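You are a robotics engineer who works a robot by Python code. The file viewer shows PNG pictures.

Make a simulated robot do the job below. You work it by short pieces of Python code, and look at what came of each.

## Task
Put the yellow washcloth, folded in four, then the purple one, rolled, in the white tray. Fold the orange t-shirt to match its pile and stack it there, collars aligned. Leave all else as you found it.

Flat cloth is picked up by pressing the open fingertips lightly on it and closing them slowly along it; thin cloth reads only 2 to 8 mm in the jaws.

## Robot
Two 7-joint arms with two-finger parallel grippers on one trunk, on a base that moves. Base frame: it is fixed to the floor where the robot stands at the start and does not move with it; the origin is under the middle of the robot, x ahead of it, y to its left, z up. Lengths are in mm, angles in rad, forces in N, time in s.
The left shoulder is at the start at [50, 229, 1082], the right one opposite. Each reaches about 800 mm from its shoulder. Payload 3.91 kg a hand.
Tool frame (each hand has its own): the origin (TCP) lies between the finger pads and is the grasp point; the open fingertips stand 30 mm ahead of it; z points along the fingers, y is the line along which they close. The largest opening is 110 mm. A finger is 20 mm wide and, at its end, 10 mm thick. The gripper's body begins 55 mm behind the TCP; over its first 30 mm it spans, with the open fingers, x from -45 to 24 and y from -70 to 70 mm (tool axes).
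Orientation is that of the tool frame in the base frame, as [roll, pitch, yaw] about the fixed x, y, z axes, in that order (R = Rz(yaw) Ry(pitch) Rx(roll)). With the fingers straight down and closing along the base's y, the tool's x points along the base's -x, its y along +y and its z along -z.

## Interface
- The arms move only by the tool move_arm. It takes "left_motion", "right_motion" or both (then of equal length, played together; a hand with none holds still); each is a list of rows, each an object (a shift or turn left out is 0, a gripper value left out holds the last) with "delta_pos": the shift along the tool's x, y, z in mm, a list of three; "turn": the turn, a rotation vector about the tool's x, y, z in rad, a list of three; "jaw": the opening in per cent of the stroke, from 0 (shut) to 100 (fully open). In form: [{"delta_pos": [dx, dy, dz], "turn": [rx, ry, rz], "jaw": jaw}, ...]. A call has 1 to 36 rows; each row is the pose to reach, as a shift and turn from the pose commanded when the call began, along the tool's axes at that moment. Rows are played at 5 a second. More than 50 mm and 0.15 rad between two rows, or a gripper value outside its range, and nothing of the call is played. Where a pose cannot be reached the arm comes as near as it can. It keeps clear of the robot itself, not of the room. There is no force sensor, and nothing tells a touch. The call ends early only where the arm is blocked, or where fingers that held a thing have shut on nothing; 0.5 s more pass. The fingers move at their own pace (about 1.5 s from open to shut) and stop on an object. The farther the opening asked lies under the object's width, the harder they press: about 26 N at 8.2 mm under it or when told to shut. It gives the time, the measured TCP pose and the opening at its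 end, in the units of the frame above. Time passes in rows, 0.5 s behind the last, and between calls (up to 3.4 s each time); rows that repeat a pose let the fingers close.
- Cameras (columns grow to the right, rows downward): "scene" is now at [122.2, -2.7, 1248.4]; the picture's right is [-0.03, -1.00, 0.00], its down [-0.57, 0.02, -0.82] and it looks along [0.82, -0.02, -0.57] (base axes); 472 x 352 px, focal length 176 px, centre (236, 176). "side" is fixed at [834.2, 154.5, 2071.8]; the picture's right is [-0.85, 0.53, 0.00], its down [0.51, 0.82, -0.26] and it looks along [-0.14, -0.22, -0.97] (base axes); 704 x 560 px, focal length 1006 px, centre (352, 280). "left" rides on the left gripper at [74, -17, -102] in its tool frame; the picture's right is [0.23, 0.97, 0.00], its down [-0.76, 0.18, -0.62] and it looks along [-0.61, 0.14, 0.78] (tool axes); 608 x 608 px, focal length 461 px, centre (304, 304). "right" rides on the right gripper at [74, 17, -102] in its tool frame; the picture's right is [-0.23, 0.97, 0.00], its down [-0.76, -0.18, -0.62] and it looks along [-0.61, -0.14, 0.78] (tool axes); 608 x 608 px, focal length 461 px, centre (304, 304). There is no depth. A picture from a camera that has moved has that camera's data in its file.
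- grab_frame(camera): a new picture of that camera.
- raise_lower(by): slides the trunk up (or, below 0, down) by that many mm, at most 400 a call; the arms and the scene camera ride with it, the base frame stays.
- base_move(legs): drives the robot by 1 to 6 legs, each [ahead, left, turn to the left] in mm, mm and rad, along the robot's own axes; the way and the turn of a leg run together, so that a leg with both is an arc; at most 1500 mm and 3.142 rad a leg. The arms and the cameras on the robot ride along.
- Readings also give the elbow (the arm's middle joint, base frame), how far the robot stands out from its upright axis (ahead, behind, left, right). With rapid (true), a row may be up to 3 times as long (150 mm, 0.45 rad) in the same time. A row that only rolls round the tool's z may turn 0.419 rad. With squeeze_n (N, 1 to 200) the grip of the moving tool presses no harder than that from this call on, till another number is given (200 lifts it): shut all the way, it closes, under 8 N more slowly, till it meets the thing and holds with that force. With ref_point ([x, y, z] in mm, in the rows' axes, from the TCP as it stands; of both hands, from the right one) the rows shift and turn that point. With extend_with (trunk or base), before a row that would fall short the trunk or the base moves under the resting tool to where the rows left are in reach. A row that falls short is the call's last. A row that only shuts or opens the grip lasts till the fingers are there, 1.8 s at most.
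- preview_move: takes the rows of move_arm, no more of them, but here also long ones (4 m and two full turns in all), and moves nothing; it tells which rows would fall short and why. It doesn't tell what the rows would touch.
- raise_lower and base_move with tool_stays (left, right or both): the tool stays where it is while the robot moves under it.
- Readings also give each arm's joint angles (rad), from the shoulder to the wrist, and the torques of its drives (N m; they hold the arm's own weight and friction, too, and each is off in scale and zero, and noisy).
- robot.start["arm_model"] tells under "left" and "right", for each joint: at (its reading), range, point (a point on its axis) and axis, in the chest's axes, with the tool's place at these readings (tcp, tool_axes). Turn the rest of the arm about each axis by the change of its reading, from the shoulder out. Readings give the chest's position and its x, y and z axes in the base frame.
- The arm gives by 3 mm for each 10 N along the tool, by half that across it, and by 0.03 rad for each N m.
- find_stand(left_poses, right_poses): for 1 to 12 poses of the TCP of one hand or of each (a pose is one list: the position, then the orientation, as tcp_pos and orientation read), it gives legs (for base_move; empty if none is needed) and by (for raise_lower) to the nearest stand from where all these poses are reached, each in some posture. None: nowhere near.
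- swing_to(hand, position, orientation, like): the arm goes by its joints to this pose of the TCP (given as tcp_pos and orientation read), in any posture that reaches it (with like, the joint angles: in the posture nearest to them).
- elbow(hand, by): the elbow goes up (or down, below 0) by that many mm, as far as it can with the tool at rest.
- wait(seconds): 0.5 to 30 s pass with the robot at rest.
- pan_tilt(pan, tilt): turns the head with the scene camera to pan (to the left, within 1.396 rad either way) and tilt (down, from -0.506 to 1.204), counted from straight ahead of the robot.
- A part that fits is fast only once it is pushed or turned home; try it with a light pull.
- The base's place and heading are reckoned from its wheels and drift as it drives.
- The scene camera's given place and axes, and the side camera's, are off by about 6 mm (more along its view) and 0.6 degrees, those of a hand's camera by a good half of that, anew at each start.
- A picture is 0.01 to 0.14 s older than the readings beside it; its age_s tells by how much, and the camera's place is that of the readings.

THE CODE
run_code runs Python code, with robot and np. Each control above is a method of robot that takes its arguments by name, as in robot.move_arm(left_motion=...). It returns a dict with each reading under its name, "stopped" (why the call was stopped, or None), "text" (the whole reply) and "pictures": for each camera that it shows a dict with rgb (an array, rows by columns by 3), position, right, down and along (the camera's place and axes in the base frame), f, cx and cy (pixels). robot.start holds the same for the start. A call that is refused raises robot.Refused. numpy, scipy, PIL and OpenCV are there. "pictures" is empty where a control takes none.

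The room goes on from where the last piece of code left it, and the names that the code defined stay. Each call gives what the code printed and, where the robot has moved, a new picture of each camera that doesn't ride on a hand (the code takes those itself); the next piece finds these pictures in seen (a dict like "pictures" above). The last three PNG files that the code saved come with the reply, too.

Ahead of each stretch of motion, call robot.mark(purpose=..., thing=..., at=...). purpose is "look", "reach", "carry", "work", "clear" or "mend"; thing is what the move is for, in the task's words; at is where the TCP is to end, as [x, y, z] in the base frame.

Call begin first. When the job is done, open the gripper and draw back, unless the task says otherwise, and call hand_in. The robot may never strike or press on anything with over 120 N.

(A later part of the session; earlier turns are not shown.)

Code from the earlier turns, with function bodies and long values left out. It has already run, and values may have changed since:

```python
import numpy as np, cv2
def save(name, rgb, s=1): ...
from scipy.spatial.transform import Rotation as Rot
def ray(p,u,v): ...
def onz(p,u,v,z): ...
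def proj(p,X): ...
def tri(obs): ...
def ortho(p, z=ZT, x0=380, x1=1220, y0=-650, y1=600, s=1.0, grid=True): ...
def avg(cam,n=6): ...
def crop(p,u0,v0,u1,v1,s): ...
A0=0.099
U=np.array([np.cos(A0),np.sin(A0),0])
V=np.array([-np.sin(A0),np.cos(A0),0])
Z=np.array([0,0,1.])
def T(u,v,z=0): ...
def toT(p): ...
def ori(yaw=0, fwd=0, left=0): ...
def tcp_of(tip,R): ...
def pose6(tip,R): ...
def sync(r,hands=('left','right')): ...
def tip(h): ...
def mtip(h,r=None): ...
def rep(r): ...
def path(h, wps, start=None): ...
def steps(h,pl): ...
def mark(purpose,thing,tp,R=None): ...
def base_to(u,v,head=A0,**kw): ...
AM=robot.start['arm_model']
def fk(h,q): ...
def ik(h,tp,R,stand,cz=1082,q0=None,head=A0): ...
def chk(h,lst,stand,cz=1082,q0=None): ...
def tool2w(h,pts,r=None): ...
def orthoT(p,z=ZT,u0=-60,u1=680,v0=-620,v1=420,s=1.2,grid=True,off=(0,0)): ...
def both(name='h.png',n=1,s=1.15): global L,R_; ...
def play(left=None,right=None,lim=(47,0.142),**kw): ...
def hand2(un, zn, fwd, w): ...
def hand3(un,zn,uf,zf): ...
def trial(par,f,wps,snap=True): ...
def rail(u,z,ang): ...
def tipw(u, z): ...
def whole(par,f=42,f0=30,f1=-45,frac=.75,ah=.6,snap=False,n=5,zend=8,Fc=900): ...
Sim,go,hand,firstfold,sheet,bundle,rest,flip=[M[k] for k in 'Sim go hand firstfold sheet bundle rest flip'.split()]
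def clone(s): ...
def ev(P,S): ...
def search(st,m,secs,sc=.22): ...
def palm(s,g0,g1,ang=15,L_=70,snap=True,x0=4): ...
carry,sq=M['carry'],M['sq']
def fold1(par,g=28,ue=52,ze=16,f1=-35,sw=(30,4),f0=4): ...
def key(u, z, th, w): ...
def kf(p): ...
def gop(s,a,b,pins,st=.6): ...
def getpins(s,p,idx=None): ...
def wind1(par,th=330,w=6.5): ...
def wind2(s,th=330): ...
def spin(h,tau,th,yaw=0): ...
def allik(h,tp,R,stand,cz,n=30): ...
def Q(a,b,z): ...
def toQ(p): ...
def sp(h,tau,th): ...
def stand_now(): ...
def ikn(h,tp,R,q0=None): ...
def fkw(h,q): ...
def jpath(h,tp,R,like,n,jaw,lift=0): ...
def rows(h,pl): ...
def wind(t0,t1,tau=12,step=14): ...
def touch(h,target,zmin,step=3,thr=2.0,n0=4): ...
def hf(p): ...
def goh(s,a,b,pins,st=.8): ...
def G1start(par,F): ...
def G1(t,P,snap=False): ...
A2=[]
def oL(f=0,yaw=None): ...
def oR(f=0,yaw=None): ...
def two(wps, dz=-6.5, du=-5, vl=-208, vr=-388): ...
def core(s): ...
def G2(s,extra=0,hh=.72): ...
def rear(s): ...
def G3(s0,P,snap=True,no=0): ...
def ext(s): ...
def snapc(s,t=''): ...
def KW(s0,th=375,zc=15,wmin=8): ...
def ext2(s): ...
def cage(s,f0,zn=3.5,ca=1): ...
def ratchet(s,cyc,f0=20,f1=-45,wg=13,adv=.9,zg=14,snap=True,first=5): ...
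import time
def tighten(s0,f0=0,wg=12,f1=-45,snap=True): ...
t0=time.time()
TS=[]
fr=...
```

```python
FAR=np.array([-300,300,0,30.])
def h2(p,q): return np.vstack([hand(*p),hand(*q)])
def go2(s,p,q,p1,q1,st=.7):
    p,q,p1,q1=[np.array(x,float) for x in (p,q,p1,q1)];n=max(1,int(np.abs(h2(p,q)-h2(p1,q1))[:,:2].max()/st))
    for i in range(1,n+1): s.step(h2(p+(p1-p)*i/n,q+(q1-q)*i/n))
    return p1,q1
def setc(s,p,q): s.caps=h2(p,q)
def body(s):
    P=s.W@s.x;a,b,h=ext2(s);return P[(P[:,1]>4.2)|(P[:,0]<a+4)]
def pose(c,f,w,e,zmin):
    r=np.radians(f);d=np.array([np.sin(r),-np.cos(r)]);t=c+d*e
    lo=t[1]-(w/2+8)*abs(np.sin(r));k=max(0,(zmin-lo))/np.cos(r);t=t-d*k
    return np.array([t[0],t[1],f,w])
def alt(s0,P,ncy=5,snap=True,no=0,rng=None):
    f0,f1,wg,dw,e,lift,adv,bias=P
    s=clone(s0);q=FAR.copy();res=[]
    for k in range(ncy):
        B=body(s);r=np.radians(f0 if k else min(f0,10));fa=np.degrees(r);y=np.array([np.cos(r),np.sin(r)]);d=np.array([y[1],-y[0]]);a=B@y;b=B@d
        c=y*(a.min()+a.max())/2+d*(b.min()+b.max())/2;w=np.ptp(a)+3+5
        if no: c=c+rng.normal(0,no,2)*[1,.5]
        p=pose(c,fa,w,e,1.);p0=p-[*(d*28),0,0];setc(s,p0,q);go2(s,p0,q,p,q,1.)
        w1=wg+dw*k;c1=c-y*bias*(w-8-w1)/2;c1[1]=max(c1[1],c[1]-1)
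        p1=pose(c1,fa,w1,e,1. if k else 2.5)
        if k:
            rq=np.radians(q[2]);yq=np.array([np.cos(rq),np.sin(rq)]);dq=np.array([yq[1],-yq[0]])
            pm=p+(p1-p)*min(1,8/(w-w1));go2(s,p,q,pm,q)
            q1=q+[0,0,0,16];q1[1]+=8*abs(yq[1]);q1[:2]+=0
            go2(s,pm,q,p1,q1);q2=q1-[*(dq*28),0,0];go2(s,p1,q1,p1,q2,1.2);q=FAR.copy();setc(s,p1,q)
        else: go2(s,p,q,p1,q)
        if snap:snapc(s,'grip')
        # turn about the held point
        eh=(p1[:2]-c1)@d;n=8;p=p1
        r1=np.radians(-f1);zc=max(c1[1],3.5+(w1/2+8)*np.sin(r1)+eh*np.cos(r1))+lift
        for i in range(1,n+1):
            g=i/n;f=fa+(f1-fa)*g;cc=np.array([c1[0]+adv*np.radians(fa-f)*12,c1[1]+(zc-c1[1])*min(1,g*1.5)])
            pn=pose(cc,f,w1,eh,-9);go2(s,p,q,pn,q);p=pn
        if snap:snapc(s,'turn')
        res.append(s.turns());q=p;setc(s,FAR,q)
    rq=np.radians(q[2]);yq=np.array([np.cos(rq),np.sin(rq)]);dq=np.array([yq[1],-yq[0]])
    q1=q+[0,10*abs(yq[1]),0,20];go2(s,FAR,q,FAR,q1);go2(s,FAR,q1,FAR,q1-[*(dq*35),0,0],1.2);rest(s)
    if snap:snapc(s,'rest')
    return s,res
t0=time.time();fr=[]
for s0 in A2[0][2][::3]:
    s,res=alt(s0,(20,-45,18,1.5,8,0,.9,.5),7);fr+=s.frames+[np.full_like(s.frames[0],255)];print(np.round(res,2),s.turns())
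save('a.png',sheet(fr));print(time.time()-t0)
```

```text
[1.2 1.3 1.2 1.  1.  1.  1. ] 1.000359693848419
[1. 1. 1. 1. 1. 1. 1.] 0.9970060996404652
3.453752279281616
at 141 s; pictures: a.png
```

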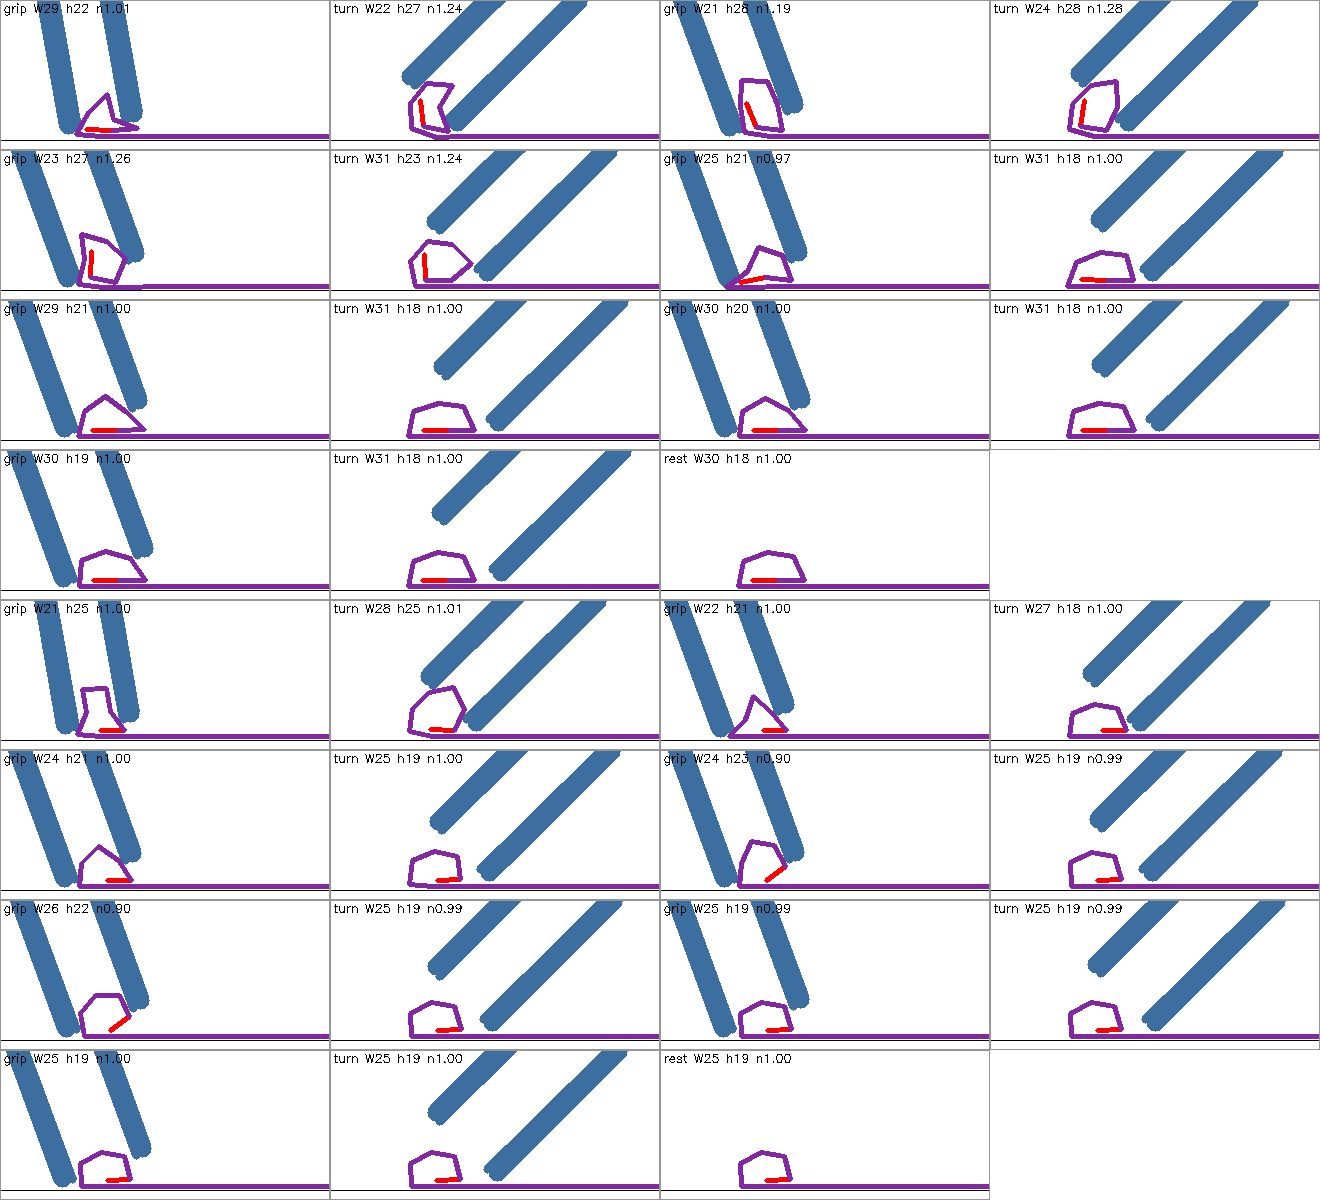

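```python
def core(Leg,N,mu_c,mu_t=.5,W=38,H=21,hem=24):
    s=Sim(Leg=Leg,N=N,mu_c=mu_c,mu_t=mu_t);a=(W-3)/2;r=(H-3)/2
    pts=[(W-1.5-hem,4.6)]
    rf=r-1.5
    for t in np.linspace(-np.pi/2,np.pi/2,12): pts.append((W-1.5-rf+rf*np.cos(t),4.6+rf+rf*np.sin(t)))
    for t in np.linspace(np.pi/2,1.5*np.pi,12): pts.append((1.5+r+r*np.cos(t),1.5+r+r*np.sin(t)))
    pts.append((400,1.5));pts=np.array(pts);d=np.r_[0,np.cumsum(np.linalg.norm(np.diff(pts,axis=0),axis=1))];dd=np.linspace(0,d[-1],8000);D=np.stack([np.interp(dd,d,pts[:,k]) for k in(0,1)],1)
    x=[D[0]];i=0
    while len(x)<N:
        while np.linalg.norm(D[i]-x[-1])<s.l:i+=1
        x.append(D[i])
    s.x=np.array(x);rest(s);return s
CS=[core(12,23,.6),core(14,21,.6),core(13,27,.5,W=36),core(12,19,.8,W=42),core(11,25,.8,W=40),core(14,23,.9,W=36)]
fr=[]
for s in CS:
    t=clone(s);snapc(t,'end%.0f'%(t.x[-1,0]-t.x[:,0].min()));fr+=t.frames
def G2b(s,back,hh=.7):
    # the tail's end lands 'back' mm behind the core's rear wall
    a,b,h=bundle(s);N=s.N;e=s.x[-1].copy();end=a-back;c=(e[0]+end)/2;R=(e[0]-end)/2
    for t in np.linspace(0,np.pi,300): s.step(pin=[(N-1,np.array([c+R*np.cos(t),1.5+2.5*t/np.pi+hh*R*np.sin(t)]))])
    rest(s)
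for back in (50,65,75):
    for s in CS:
        t=clone(s);G2b(t,back);snapc(t,'b%d'%back);fr+=t.frames
save('a.png',sheet(fr,6),.8)
```

```text
at 141 s; pictures: a.png
```

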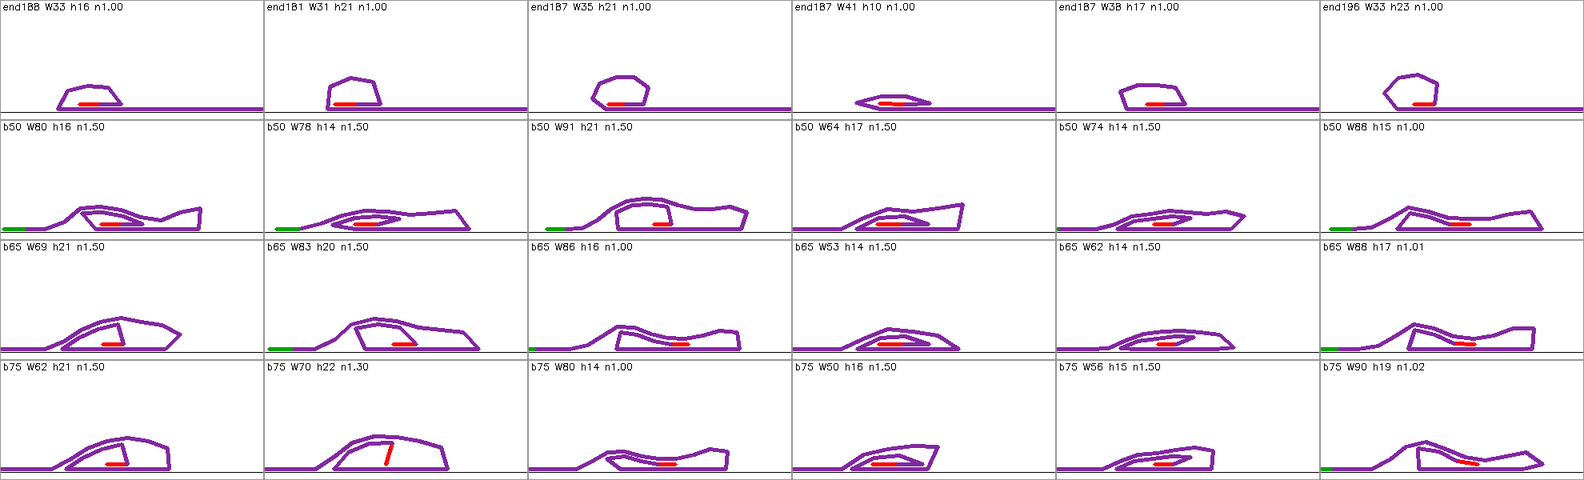

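```python
def palm(u,z): return np.array([[u-300,z+3,u+300,z+3,3.]])
fr=[]
for zp in (17,14,11):
    for s0 in CS:
        s=clone(s0);s.caps=palm(0,26)
        for z in np.arange(26,zp,-.5): s.step(palm(0,z))
        ns=[]
        for i,u in enumerate(np.arange(0,200,.6)):
            s.step(palm(u,zp+u*.02))
            if i%83==82: ns.append(s.turns())
        s.caps=np.zeros((0,5));snapc(s,'z%d'%zp);fr+=s.frames;rest(s);print(zp,np.round(ns,2),'%.2f'%s.turns())
save('a.png',sheet(fr,6),.8)
```

```text
17 [1. 1. 1. 1.] 1.00
17 [1.1 1.1 1.1 1. ] 1.00
17 [1. 1. 1. 1.] 1.00
17 [1. 1. 1. 1.] 1.00
17 [1. 1. 1. 1.] 1.00
17 [1.1 1.1 1.1 1.1] 1.00
14 [1. 1. 1. 1.] 1.00
14 [1.1 1.  1.  1. ] 1.00
14 [1.1 1.1 1.1 1. ] 1.00
14 [1. 1. 1. 1.] 1.00
14 [1. 1. 1. 1.] 1.00
14 [1.1 1.1 1.1 1.1] 1.01
11 [1. 1. 1. 1.] 1.00
11 [1. 1. 1. 1.] 1.00
11 [1. 1. 1. 1.] 1.00
11 [1. 1. 1. 1.] 1.00
11 [1.  1.  1.1 1.1] 1.00
11 [1.  1.  1.  0.9] 0.61
at 141 s; pictures: a.png
```

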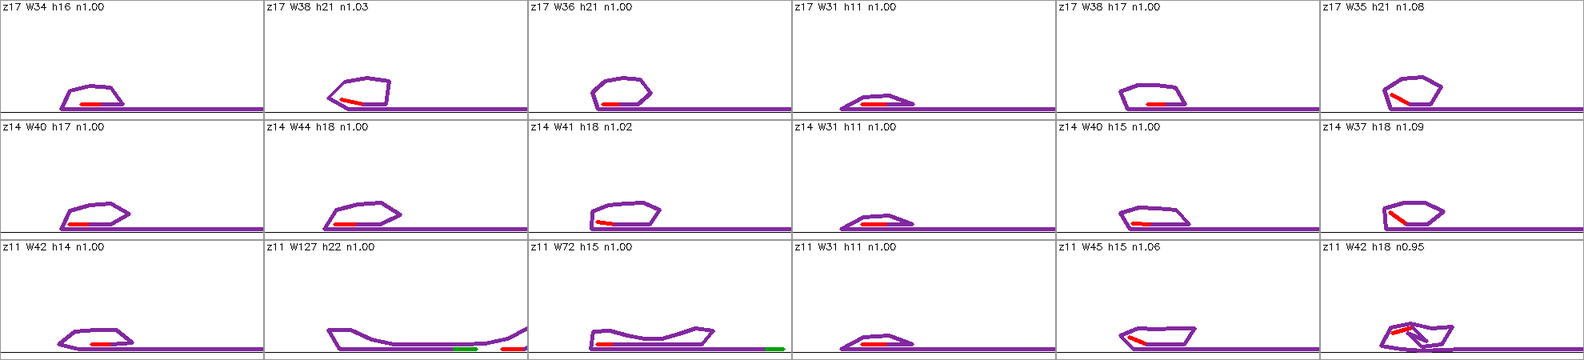

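```python
def alt2(s0,P,ncy=5,snap=True,no=0,rng=None):
    f0,f1,e,lift,adv,bias,fa0,bias0,op=P
    s=clone(s0);q=FAR.copy();res=[]
    for k in range(ncy):
        B=body(s);r=np.radians(f0 if k else fa0);fa=np.degrees(r);y=np.array([np.cos(r),np.sin(r)]);d=np.array([y[1],-y[0]]);a=B@y;b=B@d
        c=y*(a.min()+a.max())/2+d*(b.min()+b.max())/2;w=np.ptp(a)+3+5
        if no: c=c+rng.normal(0,no,2)*[1,.5]
        p=pose(c,fa,w,e,1.)
        if k==0: p[1]=max(p[1],3.2-w/2*y[1]+2*abs(y[1]))
        p0=p-[*(d*28),0,0];setc(s,p0,q);go2(s,p0,q,p,q,1.)
        bi=bias if k else bias0;pa=p.copy();qa=q.copy()
        rq=np.radians(q[2]);yq=np.array([np.cos(rq),np.sin(rq)]);dq=np.array([yq[1],-yq[0]])
        while p[3]>5 and (sq(s,fa)<700 or p[3]>19):
            dw=w-p[3]+.8;p=pa-[0,0,0,dw];p[0]-=bi*dw/2*y[0];p[1]-=dw/2*abs(y[1])*(1 if y[1]>0 else 1)
            if k: p[1]=max(p[1],min(pa[1],pa[1]-dw/2*y[1]*bi))
            p[1]=max(p[1],3.2-p[3]/2*y[1]+2*abs(y[1]))
            if k and dw>op:
                g=dw-op;q=qa+[0,0,0,min(g*1.5,16)];q[1]+=min(g*1.5,16)/2*abs(yq[1]);q[:2]-=dq*max(0,g-6)*1.3
            s.step(h2(p,q))
        if k: go2(s,p,q,p,q-[*(dq*22),0,0],1.2)
        q=FAR.copy();setc(s,p,q)
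        if snap:snapc(s,'grip%.0f'%p[3])
        w1=p[3];eh=9;c1=p[:2]-d*eh;n=6
        r1=np.radians(-f1);zc=3.5+(w1/2+8)*np.sin(r1)+eh*np.cos(r1)+lift
        cc,Mx=hf(p);ql=(s.x-cc)@Mx.T;idx=np.where((np.abs(ql[:,0])<p[3]/2+1)&(ql[:,1]>0))[0]
        for i in range(1,n+1):
            g=i/n;f=fa+(f1-fa)*g;cc=np.array([c1[0]+adv*np.radians(fa-f)*12,c1[1]+(zc-c1[1])*min(1,g*1.5)])
            pn=pose(cc,f,w1,eh,-9);go2(s,p,q,pn,q);p=pn
        if snap:snapc(s,'turn')
        res.append(s.turns());q=p;setc(s,FAR,q)
    rq=np.radians(q[2]);yq=np.array([np.cos(rq),np.sin(rq)]);dq=np.array([yq[1],-yq[0]])
    q1=q+[0,10*abs(yq[1]),0,20];go2(s,FAR,q,FAR,q1);go2(s,FAR,q1,FAR,q1-[*(dq*35),0,0],1.2);rest(s)
    if snap:snapc(s,'rest')
    return s,res
t0=time.time();fr=[]
for s0 in CS:
    s,res=alt2(s0,(30,-50,12,8,.9,.3,0,.7,8),5);fr+=s.frames+[np.full_like(s.frames[0],255)];print(np.round(res,2),s.turns())
save('a.png',sheet(fr,6),.8);print(time.time()-t0)
```

```text
[1.1 1.1 1.3 1.5 1.9] 0.9996117561725685
[1.1 1.2 1.2 1.3 1.4] 0.9998106912956262
[1.1 1.1 1.2 1.2 1.4] 0.9998521487832455
[1.2 1.4 1.  1.  1. ] 1.0002648979038655
[1.1 1.3 1.4 1.4 1. ] 0.9996054003554992
[1.3 1.4 1.8 2.  2.4] 1.0007108929263462
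8.275769233703613
at 141 s; pictures: a.png
```

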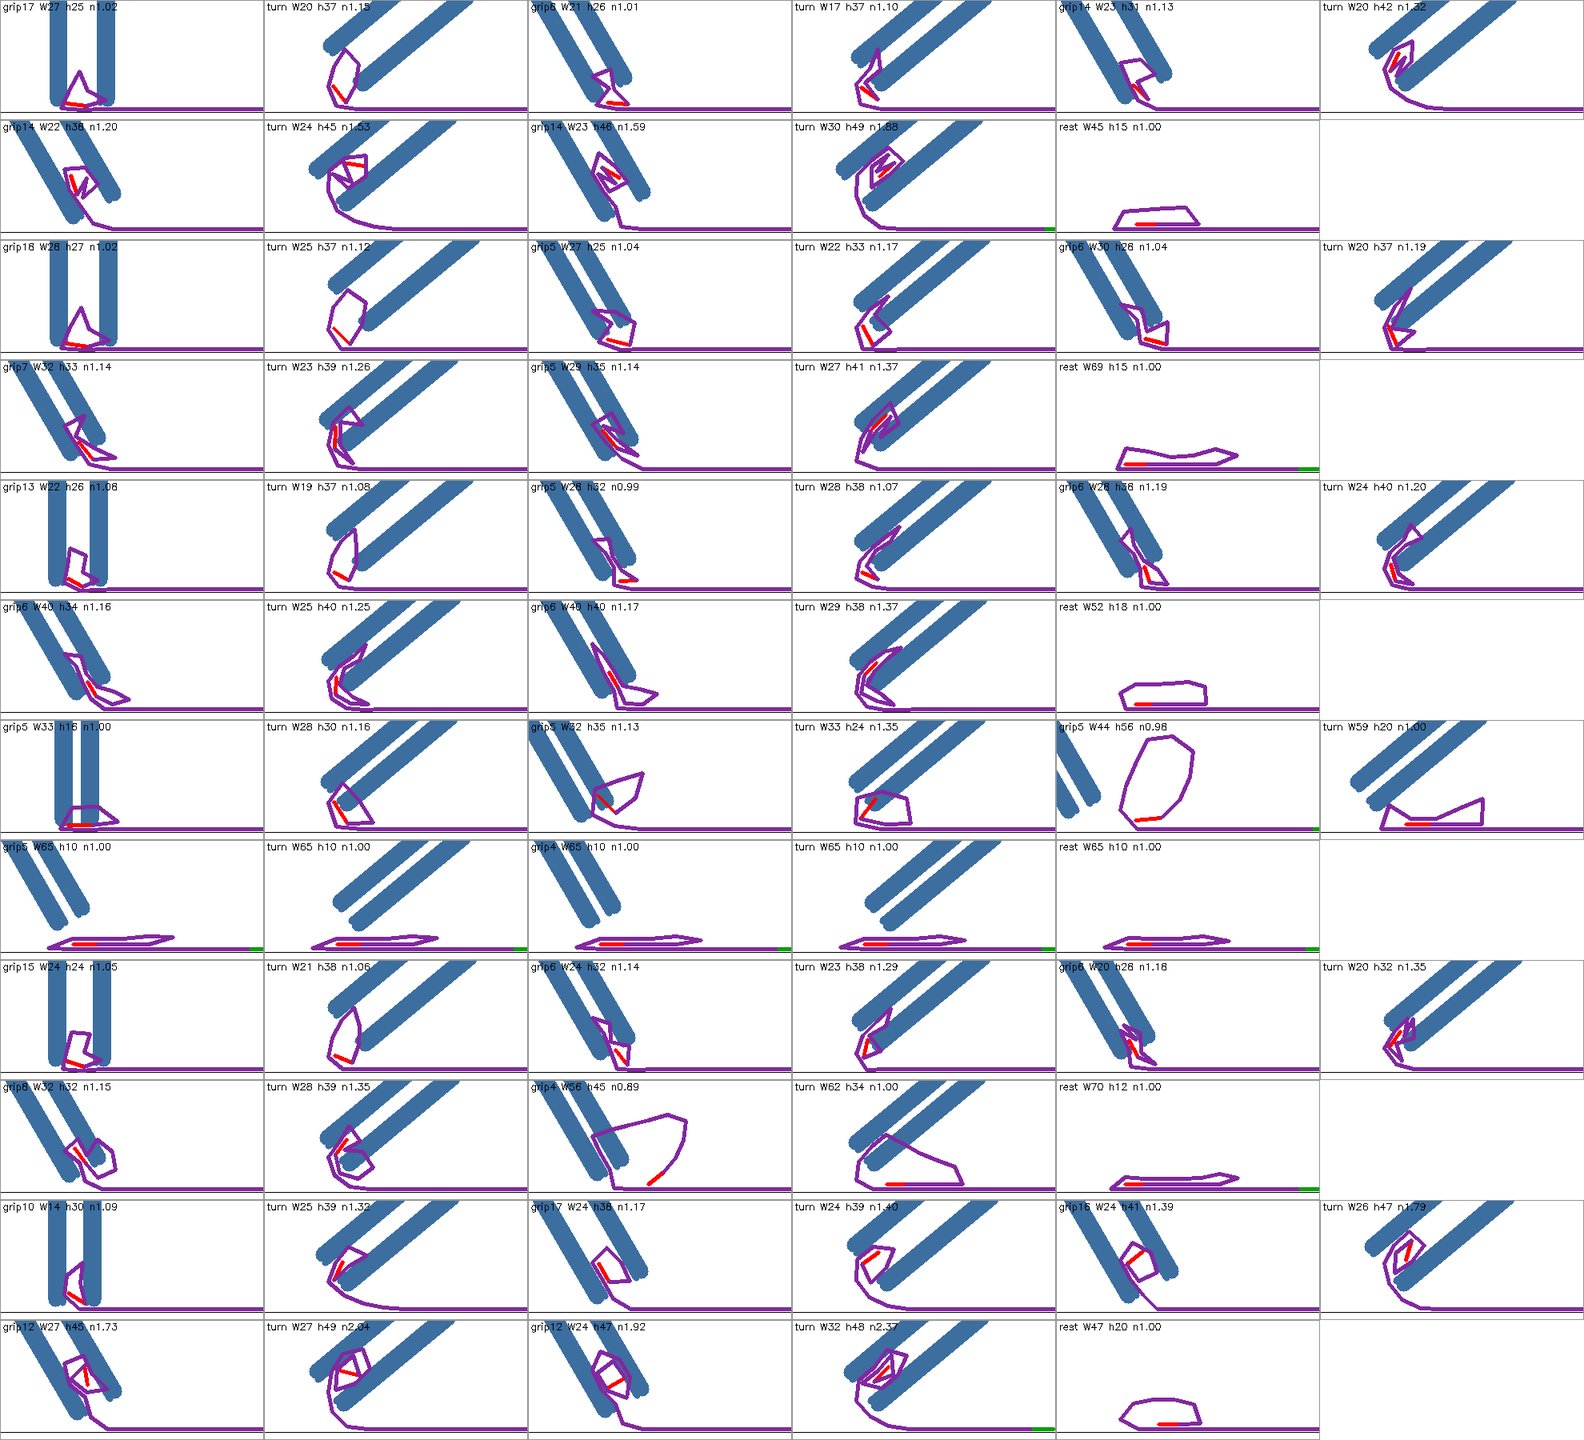

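```python
def spiral(Leg,N,mu_c,C,rem,asp=1.4):
    # outer turn of length C, 'rem' mm of tail beyond the bottom centre
    s=Sim(Leg=Leg,N=N,mu_c=mu_c);R=C/2/np.pi+1.5;pts=[(rem,1.5)] if rem>0 else []
    for t in np.linspace(0,8*np.pi,900):
        r=R-3.3*t/2/np.pi;bx=(asp-1)*R*.5
        if r<4:break
        pts.append((-(r+bx)*np.sin(t),1.5+(R-bx)-(r-bx)*np.cos(t)))
    pts=np.array(pts);d=np.r_[0,np.cumsum(np.linalg.norm(np.diff(pts,axis=0),axis=1))];dd=np.linspace(0,d[-1],8000);D=np.stack([np.interp(dd,d,pts[:,k]) for k in(0,1)],1)
    x=[D[0]];i=0
    while len(x)<N:
        while np.linalg.norm(D[i]-x[-1])<s.l:i+=1
        x.append(D[i])
    s.x=np.array(x[::-1]);rest(s,1200);return s
fr=[]
for (Leg,N,mu) in [(12,23,.6),(14,27,.9)]:
  for C in (105,120,135,150):
    for rem in (0,15,35):
        try: s=spiral(Leg,N,mu,C,rem);snapc(s,'C%d r%d'%(C,rem));fr+=s.frames
        except Exception as e: fr.append(np.full((150,330,3),200,np.uint8))
save('a.png',sheet(fr,6),.8)
```

```text
at 141 s; pictures: a.png
```

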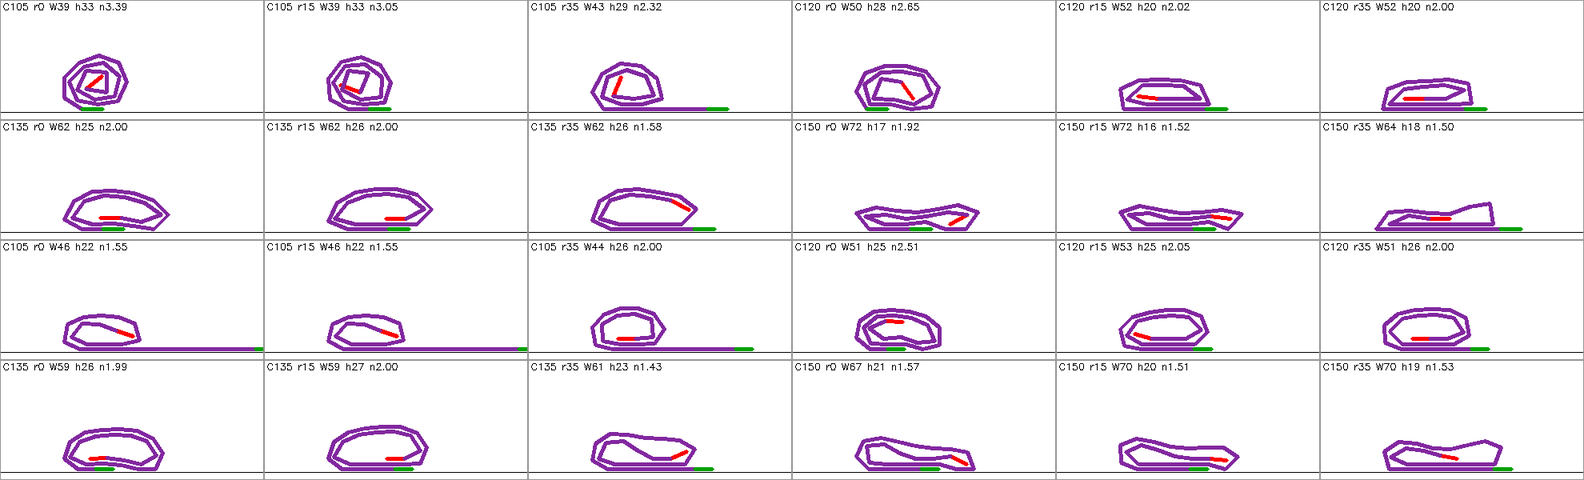

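```python
RG=np.array(AM['left']['range'])
def cone(h,tau0,th,flex=0,th0=0,yw=0):
    sg=1 if h=='left' else -1
    R=Rot.from_rotvec(V*np.radians(th))*spin(h,tau0,th0)
    return Rot.from_rotvec(Z*np.radians(sg*yw))*Rot.from_rotvec(U*np.radians(sg*flex))*R
print(cone('left',25,0).apply([0,0,1.])@np.array([U,V,Z]).T,cone('left',25,0,10).apply([0,0,1.])@np.array([U,V,Z]).T,cone('left',25,0,0,0,10).apply([0,0,1.])@np.array([U,V,Z]).T)
def swivels(h,tp,R,stand,cz,n=40):
    rng=np.random.default_rng(0);out=[]
    for i in range(n):
        q0=rng.uniform(RG[:,0],RG[:,1]);q0[:4]=rng.uniform([-.5,0,-2.4,.5],[2.5,2,0,2.2])
        q,e=ik(h,tp,R,stand,cz,q0)
        if e<1.5: out.append(np.r_[q,toT(T(stand[0],stand[1],cz)+Rot.from_euler('z',A0).apply(fk(h,q)[2][3]))])
    o=np.array(out);return o[np.argsort(o[:,6])] if len(o) else o
np.set_printoptions(precision=2,suppress=True,linewidth=170)
for u,cz in ((200,1145),(80,1275)):
    print(u,cz);print(swivels('left',T(u,90,815),cone('left',25,0),(-168,0),cz,30)[::2])
```

```text
[-0.  -0.9 -0.4] [ 0.  -0.8 -0.6] [ 0.2 -0.9 -0.4]
200 1145
[[   1.63    0.83   -2.52    1.84    0.45    0.56   -2.58   99.77  450.55 1141.22]
 [   1.58    0.88   -2.43    1.84    0.33    0.54   -2.48   90.67  458.75 1131.12]
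 [   1.18    1.03   -1.89    1.84   -0.36    0.54   -1.93   42.23  485.21 1072.87]
 [   0.73    1.04   -1.32    1.84   -0.81    0.68   -1.59    2.04  486.49 1019.26]
 [   0.31    0.9    -0.75    1.84   -1.18    0.92   -1.37  -41.43  462.42  954.81]
 [   0.11    0.68   -0.4     1.84   -1.42    1.17   -1.29  -72.    417.45  902.32]
 [   1.63    0.83   -2.52    1.84   -2.69   -0.56    0.56   99.74  450.58 1141.19]
 [   0.98    1.05   -1.63    1.84    2.55   -0.59    1.39   23.42  488.21 1048.41]
 [   0.94    1.05   -1.59    1.84    2.52   -0.6     1.42   20.46  488.31 1044.46]
 [   0.59    1.01   -1.13    1.84    2.21   -0.74    1.64  -11.43  482.35 1000.16]
 [   0.06   -0.09    0.27    1.84    1.11   -1.96    1.74  -80.34  206.61  837.43]
 [   0.3     0.89   -0.73    1.84    1.95   -0.93    1.78  -43.33  460.55  951.8 ]
 [   0.03    0.41   -0.13    1.84    1.51   -1.46    1.87  -90.74  349.27  859.85]]
80 1275
[[   0.98    0.91   -2.22    1.75    0.4     0.46   -2.95   44.07  463.14 1150.77]
 [   0.98    0.91   -2.22    1.75    0.4     0.46   -2.95   44.06  463.14 1150.76]
 [   0.62    1.     -1.74    1.75   -0.26    0.45   -2.43  -12.52  478.43 1122.76]
 [   0.32    0.99   -1.35    1.75   -0.68    0.53   -2.11  -54.55  477.7  1099.96]
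 [  -0.12    0.83   -0.72    1.75   -1.2     0.79   -1.79 -128.74  448.17 1055.07]
 [  -0.37    0.3    -0.07    1.75   -1.72    1.37   -1.72 -207.48  318.37  991.23]
 [   1.09    0.84   -2.4     1.75   -2.49   -0.52   -0.01   68.59  450.14 1161.86]
 [   0.49    1.     -1.57    1.75    2.68   -0.47    0.87  -31.08  479.38 1112.91]
 [   0.43    1.     -1.48    1.75    2.59   -0.49    0.94  -39.88  479.14 1108.12]
 [  -0.24   -0.31    0.49    1.75    0.85   -1.96    1.15 -172.68  143.79  981.28]
 [   0.13    0.95   -1.09    1.75    2.24   -0.61    1.19  -82.88  471.19 1083.61]
 [  -0.15    0.8    -0.66    1.75    1.9    -0.83    1.37 -137.07  441.91 1049.55]
 [  -0.37    0.36   -0.12    1.75    1.47   -1.31    1.43 -203.66  336.06  996.22]]
at 141 s; pictures: none, as the robot has not moved
```

```python
def KW2(s0,th0=0,th=345,zc=15,wmin=8,bias=0,snap=True):
    s=clone(s0);a,b,h=ext(s);m=(a+b)/2
    p=np.array([m,zc,th0,b-a+8]);s.step(key(*p))
    while p[3]>wmin and min(s.F[0],s.F[2])<600: p=p-[.3*bias,0,0,.6];s.step(key(*p))
    if snap:snapc(s,'grip')
    w=p[3];pins=getpins(s,p)
    p=gop(s,p,(m+20,100,th0+60,w),pins,.9);p=gop(s,p,(m+20,100,th-30,w),pins,.7)
    if snap:snapc(s,'air')
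    p=gop(s,p,(m-10,45,th,w),pins);p=gop(s,p,(m-40,20,th,w),pins)
    if snap:snapc(s,'wound')
    rest(s,900)
    if snap:snapc(s,'rest')
    return s
fr=[]
for s0 in CS:
    for th0,th in((0,340),(-25,355)):
        s=KW2(s0,th0,th);fr+=s.frames
save('a.png',sheet(fr,8),.7)
```

```text
at 141 s; pictures: a.png
```

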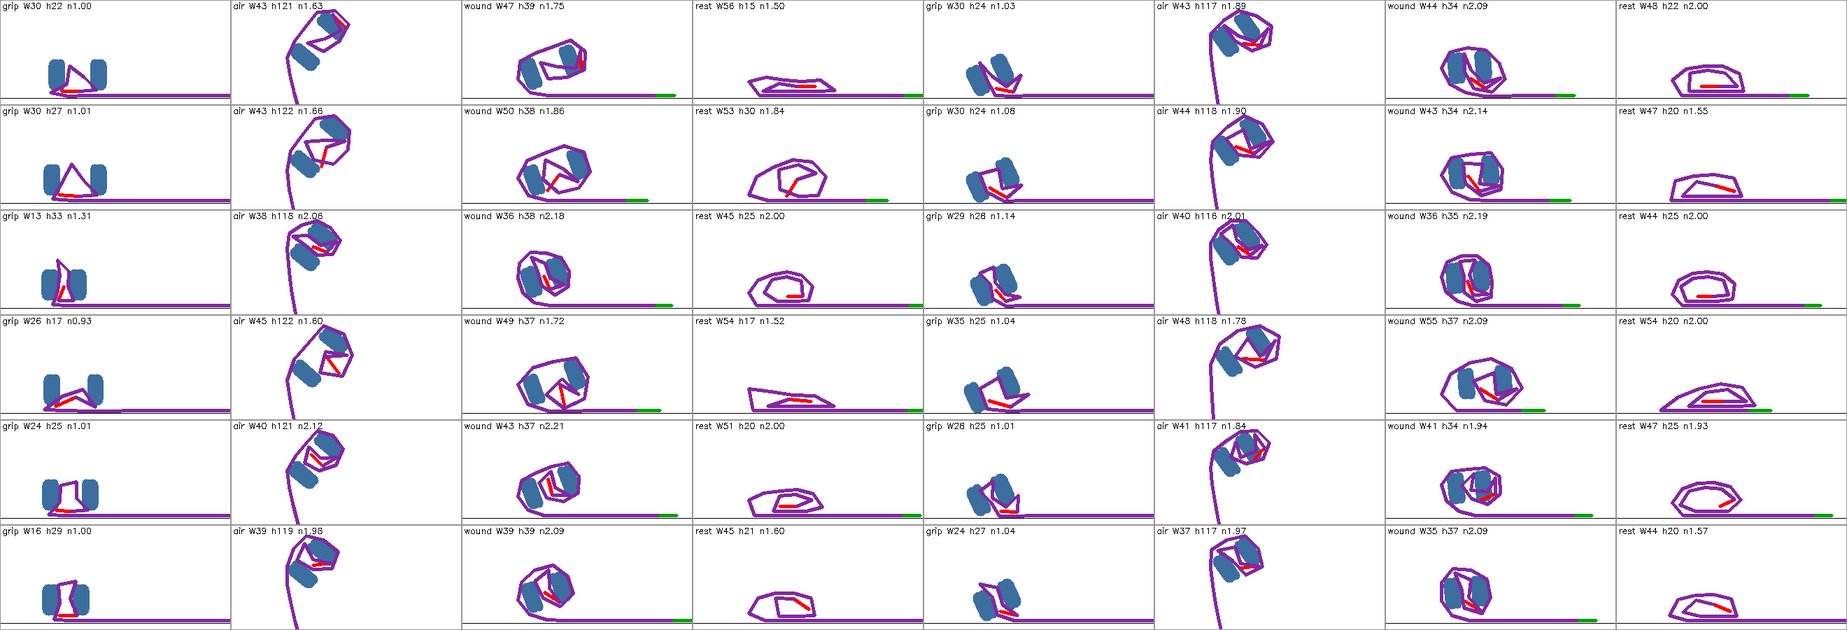

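```python
src3='''
import scipy.sparse as sps, scipy.sparse.linalg as spl
from scipy.spatial import cKDTree
class C3:
    def __init__(s,x,l,Leg=12,K=3e4,G=1e4,sym=True,mu=(.5,.6,1.1),th=3.):
        N,M,_=x.shape;s.N,s.M=N,M;s.x=x.reshape(-1,3).copy();s.l=l;s.th=th;s.mu=mu;n=N*M;I=np.arange(n).reshape(N,M);s.I=I
        E=[];k=[];L=[]
        def add(a,b,kk,ll): E.append(np.stack([a.ravel(),b.ravel()],1));k.append(np.full(a.size,kk));L.append(np.full(a.size,ll))
        add(I[:-1],I[1:],K,l);add(I[:,:-1],I[:,1:],K,l);add(I[:-1,:-1],I[1:,1:],G,l*2**.5);add(I[:-1,1:],I[1:,:-1],G,l*2**.5)
        s.E=np.vstack(E);s.k=np.concatenate(k);s.L=np.concatenate(L)
        def mat(cols,w):
            m=cols[0].size;return sps.csr_matrix((np.repeat(w,m),(np.tile(np.arange(m),len(cols)),np.concatenate([c.ravel() for c in cols]))),shape=(m,n))
        D=[mat([I[:-2],I[1:-1],I[2:]],[1.,-2,1]),mat([I[:,:-2],I[:,1:-1],I[:,2:]],[1.,-2,1]),mat([I[:-1,:-1],I[1:,1:],I[1:,:-1],I[:-1,1:]],np.array([1.,1,-1,-1])*2**.5)]
        D=sps.vstack(D);s.Hb=sps.kron((D.T@D)*1.15*Leg**3/l**2,sps.eye(3)).tocsr()
        s.De=mat([s.E[:,1],s.E[:,0]],[1.,-1])
        s.T=np.vstack([np.stack([I[:-1,:-1].ravel(),I[1:,:-1].ravel(),I[1:,1:].ravel()],1),np.stack([I[:-1,:-1].ravel(),I[1:,1:].ravel(),I[:-1,1:].ravel()],1)])
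        s.W=sps.vstack([sps.eye(n),mat([I[:-1],I[1:]],[.5,.5]),mat([I[:,:-1],I[:,1:]],[.5,.5]),mat([I[:-1,:-1],I[1:,1:]],[.5,.5])]).tocsr()
        uv=np.stack(np.meshgrid(np.arange(N),np.arange(M),indexing='ij'),-1).reshape(-1,2)*l;s.suv=s.W@uv;s.tuv=uv[s.T].mean(1)
        s.sym=I[:,0] if sym else np.zeros(0,int);s.dx=np.zeros_like(s.x);s.boxes=[];s.side={}
    def jac(s,Wc,d):
        Wc=Wc.tocoo();return sps.csr_matrix(((Wc.data[:,None]*d[Wc.row]).ravel(),(np.repeat(Wc.row,3),(3*Wc.col[:,None]+np.arange(3)).ravel())),shape=(Wc.shape[0],s.x.size))
    def contacts(s,boxes,nof):
        x=s.x;P=s.W@x;n=len(x);Ws=[];ns=[];gs=[];mus=[];mv=[]
        i=np.where(x[:,2]<s.th/2+2.5)[0];Ws.append(s.W[i]);ns.append(np.tile([0,0,1.],(len(i),1)));gs.append(x[i,2]-s.th/2);mus.append(np.full(len(i),s.mu[0]));mv.append(np.zeros((len(i),3)))
        X=x[s.T];pr=cKDTree(P).sparse_distance_matrix(cKDTree(X.mean(1)),s.l*.8+2,output_type='ndarray');i,j=pr['i'],pr['j']
        m=np.abs(s.suv[i]-s.tuv[j]).max(1)>s.l*1.4;i,j=i[m],j[m]
        a=X[j,0];e1=X[j,1]-a;e2=X[j,2]-a;nn=np.cross(e1,e2);A2=(nn*nn).sum(1);r=P[i]-a
        b1=(np.cross(r,e2)*nn).sum(1)/A2;b2=(np.cross(e1,r)*nn).sum(1)/A2;nn/=np.sqrt(A2)[:,None];d=(r*nn).sum(1);b=np.stack([1-b1-b2,b1,b2],1)
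        m=(b.min(1)>-.12)&(np.abs(d)<s.th+2.5);i,j,b,d,nn=i[m],j[m],b[m],d[m],nn[m]
        keys=list(zip(i.tolist(),j.tolist()));sg=np.array([s.side.get(k,1. if dd>0 else -1.) for k,dd in zip(keys,d)]);s.side=dict(zip(keys,sg))
        if len(i):
            Ws.append(s.W[i]-sps.csr_matrix((b.ravel(),(np.repeat(np.arange(len(i)),3),s.T[j].ravel())),shape=(len(i),n)));ns.append(nn*sg[:,None]);gs.append(d*sg-s.th);mus.append(np.full(len(i),s.mu[1]));mv.append(np.zeros((len(i),3)))
        old=s.boxes if len(s.boxes)==len(boxes) else boxes
        for (c0,R0,hs),(c1,R1,_) in zip(old,boxes):
            q=(P-c0)@R0;dq=np.abs(q)-(hs-2.5);o=np.maximum(dq,0);do=np.linalg.norm(o,axis=1);g=do+np.minimum(dq.max(1),0)-2.5-s.th/2
            i=np.where((g<2.5)&~nof)[0]
            if not len(i): continue
            nl=np.where(do[i,None]>1e-6,o[i]/(do[i,None]+1e-9),np.eye(3)[dq[i].argmax(1)])*np.sign(q[i])
            Ws.append(s.W[i]);ns.append(nl@R0.T);gs.append(g[i]);mus.append(np.full(len(i),s.mu[2]));mv.append(c1+q[i]@R1.T-P[i])
        return sps.vstack(Ws).tocsr(),np.vstack(ns),np.concatenate(gs),np.concatenate(mus),np.vstack(mv)
    def step(s,boxes=(),pi=(),pp=None,its=4):
        pi=np.array(pi,int);n=len(s.x);pm=np.zeros(n);pm[pi]=1;nof=(s.W@pm)>.4
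        Wc,nr,g0,mu,mv=s.contacts(boxes,nof);s.boxes=list(boxes);kc=3000.;xp=s.x;Jn=s.jac(Wc,nr);fN=np.minimum(mu*kc*np.maximum(-g0,0),6000);g0=g0-(mv*nr).sum(1)
        f=np.where(fN>0)[0];t1=np.cross(nr[f],[.13,.97,.2]);t1/=np.linalg.norm(t1,axis=1)[:,None]+1e-9;t2=np.cross(nr[f],t1);Jt=sps.vstack([s.jac(Wc[f],t1),s.jac(Wc[f],t2)]).tocsr();m0=np.r_[(mv[f]*t1).sum(1),(mv[f]*t2).sum(1)];fN=fN[f];nf=len(f)
        kd=np.zeros((n,3));tg=xp.copy();kd[s.sym,1]=1e6;tg[s.sym,1]=0
        if len(pi): kd[pi]=1e6;tg[pi]=pp
        c=8.;gr=np.zeros((n,3));gr[:,2]=s.l**2
        def en(x,H=False):
            dx=(x-xp).ravel();e=s.De@x;ln=np.linalg.norm(e,axis=1);g=np.minimum(g0+Jn@dx,0);ut=Jt@dx-m0;sq=np.sqrt(ut[:nf]**2+ut[nf:]**2+.02**2);hb=s.Hb@x.ravel()
            E=(s.k*(ln-s.L)**2).sum()/2+x.ravel()@hb/2+(gr*x).sum()+c/2*dx@dx+kc/2*g@g+fN@sq+(kd*(x-tg)**2).sum()/2
            if not H: return E
            u=e/ln[:,None];Js=s.jac(s.De,u);wf=np.tile(fN/sq,2);F=s.k*(ln-s.L);s.F=F
            G=Js.T@F+hb+gr.ravel()+c*dx+kc*(Jn.T@g)+Jt.T@(wf*ut)+(kd*(x-tg)).ravel();tn=np.maximum(F,0)/ln
            Hh=Js.T@sps.diags(s.k-tn)@Js+sps.kron(s.De.T@sps.diags(tn)@s.De,sps.eye(3))+s.Hb+Jn.T@sps.diags(kc*(g<0))@Jn+Jt.T@sps.diags(wf)@Jt+sps.diags(kd.ravel()+c)
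            return E,G,Hh
        x=xp+s.dx*.8
        if len(pi): x[pi]=pp
        for it in range(its):
            E,G,H=en(x,True);d=-spl.splu(H.tocsc(),permc_spec='MMD_AT_PLUS_A',diag_pivot_thresh=0,options=dict(SymmetricMode=True)).solve(G).reshape(-1,3);mx=np.abs(d).max()
            if mx>1.2:d*=1.2/mx
            a=1
            while a>.03 and en(x+a*d)>E:a/=2
            x=x+a*d
            if mx<.02:break
        s.dx=np.clip(x-xp,-1,1);s.x=x
    def turns(s):
        e=np.diff(s.x.reshape(s.N,s.M,3),axis=0);a=np.unwrap(np.arctan2(e[...,2],e[...,0]),axis=0);return (a[-1]-a[0])/2/np.pi
    def draw(s,txt='',sc=1.6):
        X=s.x.reshape(s.N,s.M,3);cu=np.median(X[:12,:,0]);cz=max(60,X[:,:,2].max()-45);im=np.full((200,600,3),255,np.uint8)
        for k,j in enumerate((0,s.M-4,s.M-1)):
            f=lambda p:(int(55+k*105+(p[0]-cu)*sc),int(100-(p[2]-cz)*sc));cv2.line(im,f((cu-30,0,0)),f((cu+30,0,0)),(0,0,0),1)
            for i in range(s.N-1): cv2.line(im,f(X[i,j]),f(X[i+1,j]),(255,0,0) if i==0 else (130,40,160),2)
        f=lambda p:(int(345+p[1]*sc),int(100-(p[2]-cz)*sc))
        for c,R,hs in s.boxes:
            pts=np.array([f(c+R@(hs*[a,b,d])) for a in(-1,1) for b in(-1,1) for d in(-1,1)]);cv2.fillConvexPoly(im,cv2.convexHull(pts),(150,190,220))
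        for i in range(s.N):
            for j in range(s.M):
                col=(255,0,0) if i<7 else (130,40,160)
                if j<s.M-1: cv2.line(im,f(X[i,j]),f(X[i,j+1]),col,1)
                if i<s.N-1: cv2.line(im,f(X[i,j]),f(X[i+1,j]),col,1)
        t=s.turns();cv2.putText(im,'%s n %.2f %.2f %.2f'%(txt,t[0],t[-4],t[-1]),(3,12),0,.4,(0,0,0),1);cv2.rectangle(im,(0,0),(599,199),(150,150,150));return im
def fing(tp,R,w):
    # R columns: tool x,y,z ; tip at tp
    return [(tp-R[:,2]*42+sg*R[:,1]*(w/2+5),R,np.array([10,5,42.])) for sg in(-1,1)]
def R3(tau0,th,lev=0,tilt=0):
    # left hand; u=x, v=y. lev: the frozen tilt is taken out (pure spin); tilt: fixed tilt in the room
    R0=Rot.from_matrix(np.array([[0,0,1],[-1,0,0],[0,-1,0.]]).T)
    return (Rot.from_rotvec([np.radians(tilt),0,0])*Rot.from_rotvec([0,np.radians(th),0])*Rot.from_rotvec([np.radians(tau0-lev),0,0])*R0).as_matrix()
def mv3(s,a,b,loc,pi,w,st=1.1):
    # a,b: (u,v,z,tau0,th,lev,tilt); the held point is 'hp' in the tool
    a=np.array(a,float);b=np.array(b,float);n=max(1,int((np.linalg.norm((b-a)[:3])+np.radians(np.abs((b-a)[3:]).sum())*26)/st))
    for i in range(1,n+1):
        p=a+(b-a)*i/n;R=R3(*p[3:]);tp=p[:3]-R@s.hp;s.step(fing(tp,R,w),pi,tp+loc@R.T)
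    return b
'''
exec(src3)
print(R3(25,0))
# a squeezed core as the start
g=core(13,23,.6,W=36);p=np.array([18,14,0,44.]);g.step(key(*p))
def band(N=23,l=259/22):
    pts=np.array([(0,27),(0,6),(3,4),(3.2,27),(2,42),(-3,40),(-3.2,6),(-1,1.5),(400,1.5)]);d=np.r_[0,np.cumsum(np.linalg.norm(np.diff(pts,axis=0),axis=1))];t=np.arange(N)*l
    x=np.array([(0,29),(0,17.2),(0,5.5),(3,16.9),(3,28.6),(0,40),(-3,28.6),(-3,16.9),(-3.2,5.1)]+[(8+l*i,1.5) for i in range(N-9)]);return x
def start3(G,depth=45,K=3e4,Leg=12):
    l=259/22;b=band();x=np.zeros((23,12,3));x[...,0]=b[:,0,None];x[...,2]=b[:,1,None];x[...,1]=np.arange(12)*l
    s=C3(x,l,Leg=Leg,K=K,G=G);R=R3(25,0);tp=np.array([0,129.5-depth,12.]);q=(s.x-tp)@R;pi=np.where((np.abs(q[:,0])<11)&(np.abs(q[:,1])<5)&(q[:,2]<1))[0]
    for i in range(40): s.step(fing(tp,R,9.5),pi,tp+q[pi]@R.T)
    c=np.array([0,tp[1],20.]);s.hp=(c-tp)@R;return s,q[pi],pi,np.r_[c,25,0,0,0]
t0=time.time();s,loc,pi,p=start3(1e4);print(time.time()-t0,len(pi));save('a.png',s.draw('start'),1.5)
```

```text
[[ 0.   -1.    0.  ]
 [-0.42  0.   -0.91]
 [ 0.91  0.   -0.42]]
0.5685751438140869 26
at 141 s; pictures: a.png
```

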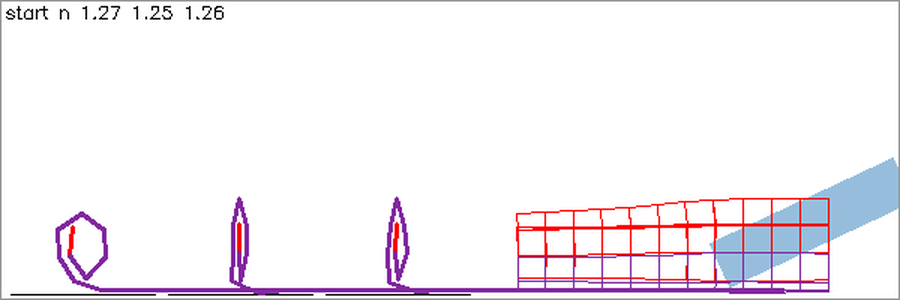

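```python
def KW3(G,depth=45,pull=3,lev=0,tilt=0,K=3e4,H=160,th=350):
    s,loc,pi,p=start3(G,depth,K);fr=[];w=9.5;v=p[1]+pull;tag='G%.0e d%d p%d l%d t%d'%(G,depth,pull,lev,tilt)
    for q in ([15,v,H*.6,25,45,lev/2,tilt/2],[20,v,H,25,110,lev,tilt],[20,v,H,25,190,lev,tilt],[20,v,H,25,270,lev,tilt],[-10,v,60,25,th-10,lev/2,tilt/2],[-40,v,22,25,th,0,0]):
        p=mv3(s,p,q,loc,pi,w)
        if q[4] in(110,190,270,th): fr.append(s.draw(tag+' %d'%q[4]))
    for i in range(60): 
        R=R3(*p[3:]);tp=p[:3]-R@s.hp+np.array([0,i*1.,0]);s.step(fing(tp,R,w+min(i*.7,5)))
    fr.append(s.draw('out'))
    for i in range(120): s.step()
    fr.append(s.draw('rest'));return s,fr
t0=time.time();FR=[]
for G in (1e4,1e3):
    s,fr=KW3(G);FR+=fr;print(time.time()-t0)
save('a.png',sheet(FR,3))
```

```text
18.314837217330933
39.91009759902954
at 141 s; pictures: a.png
```

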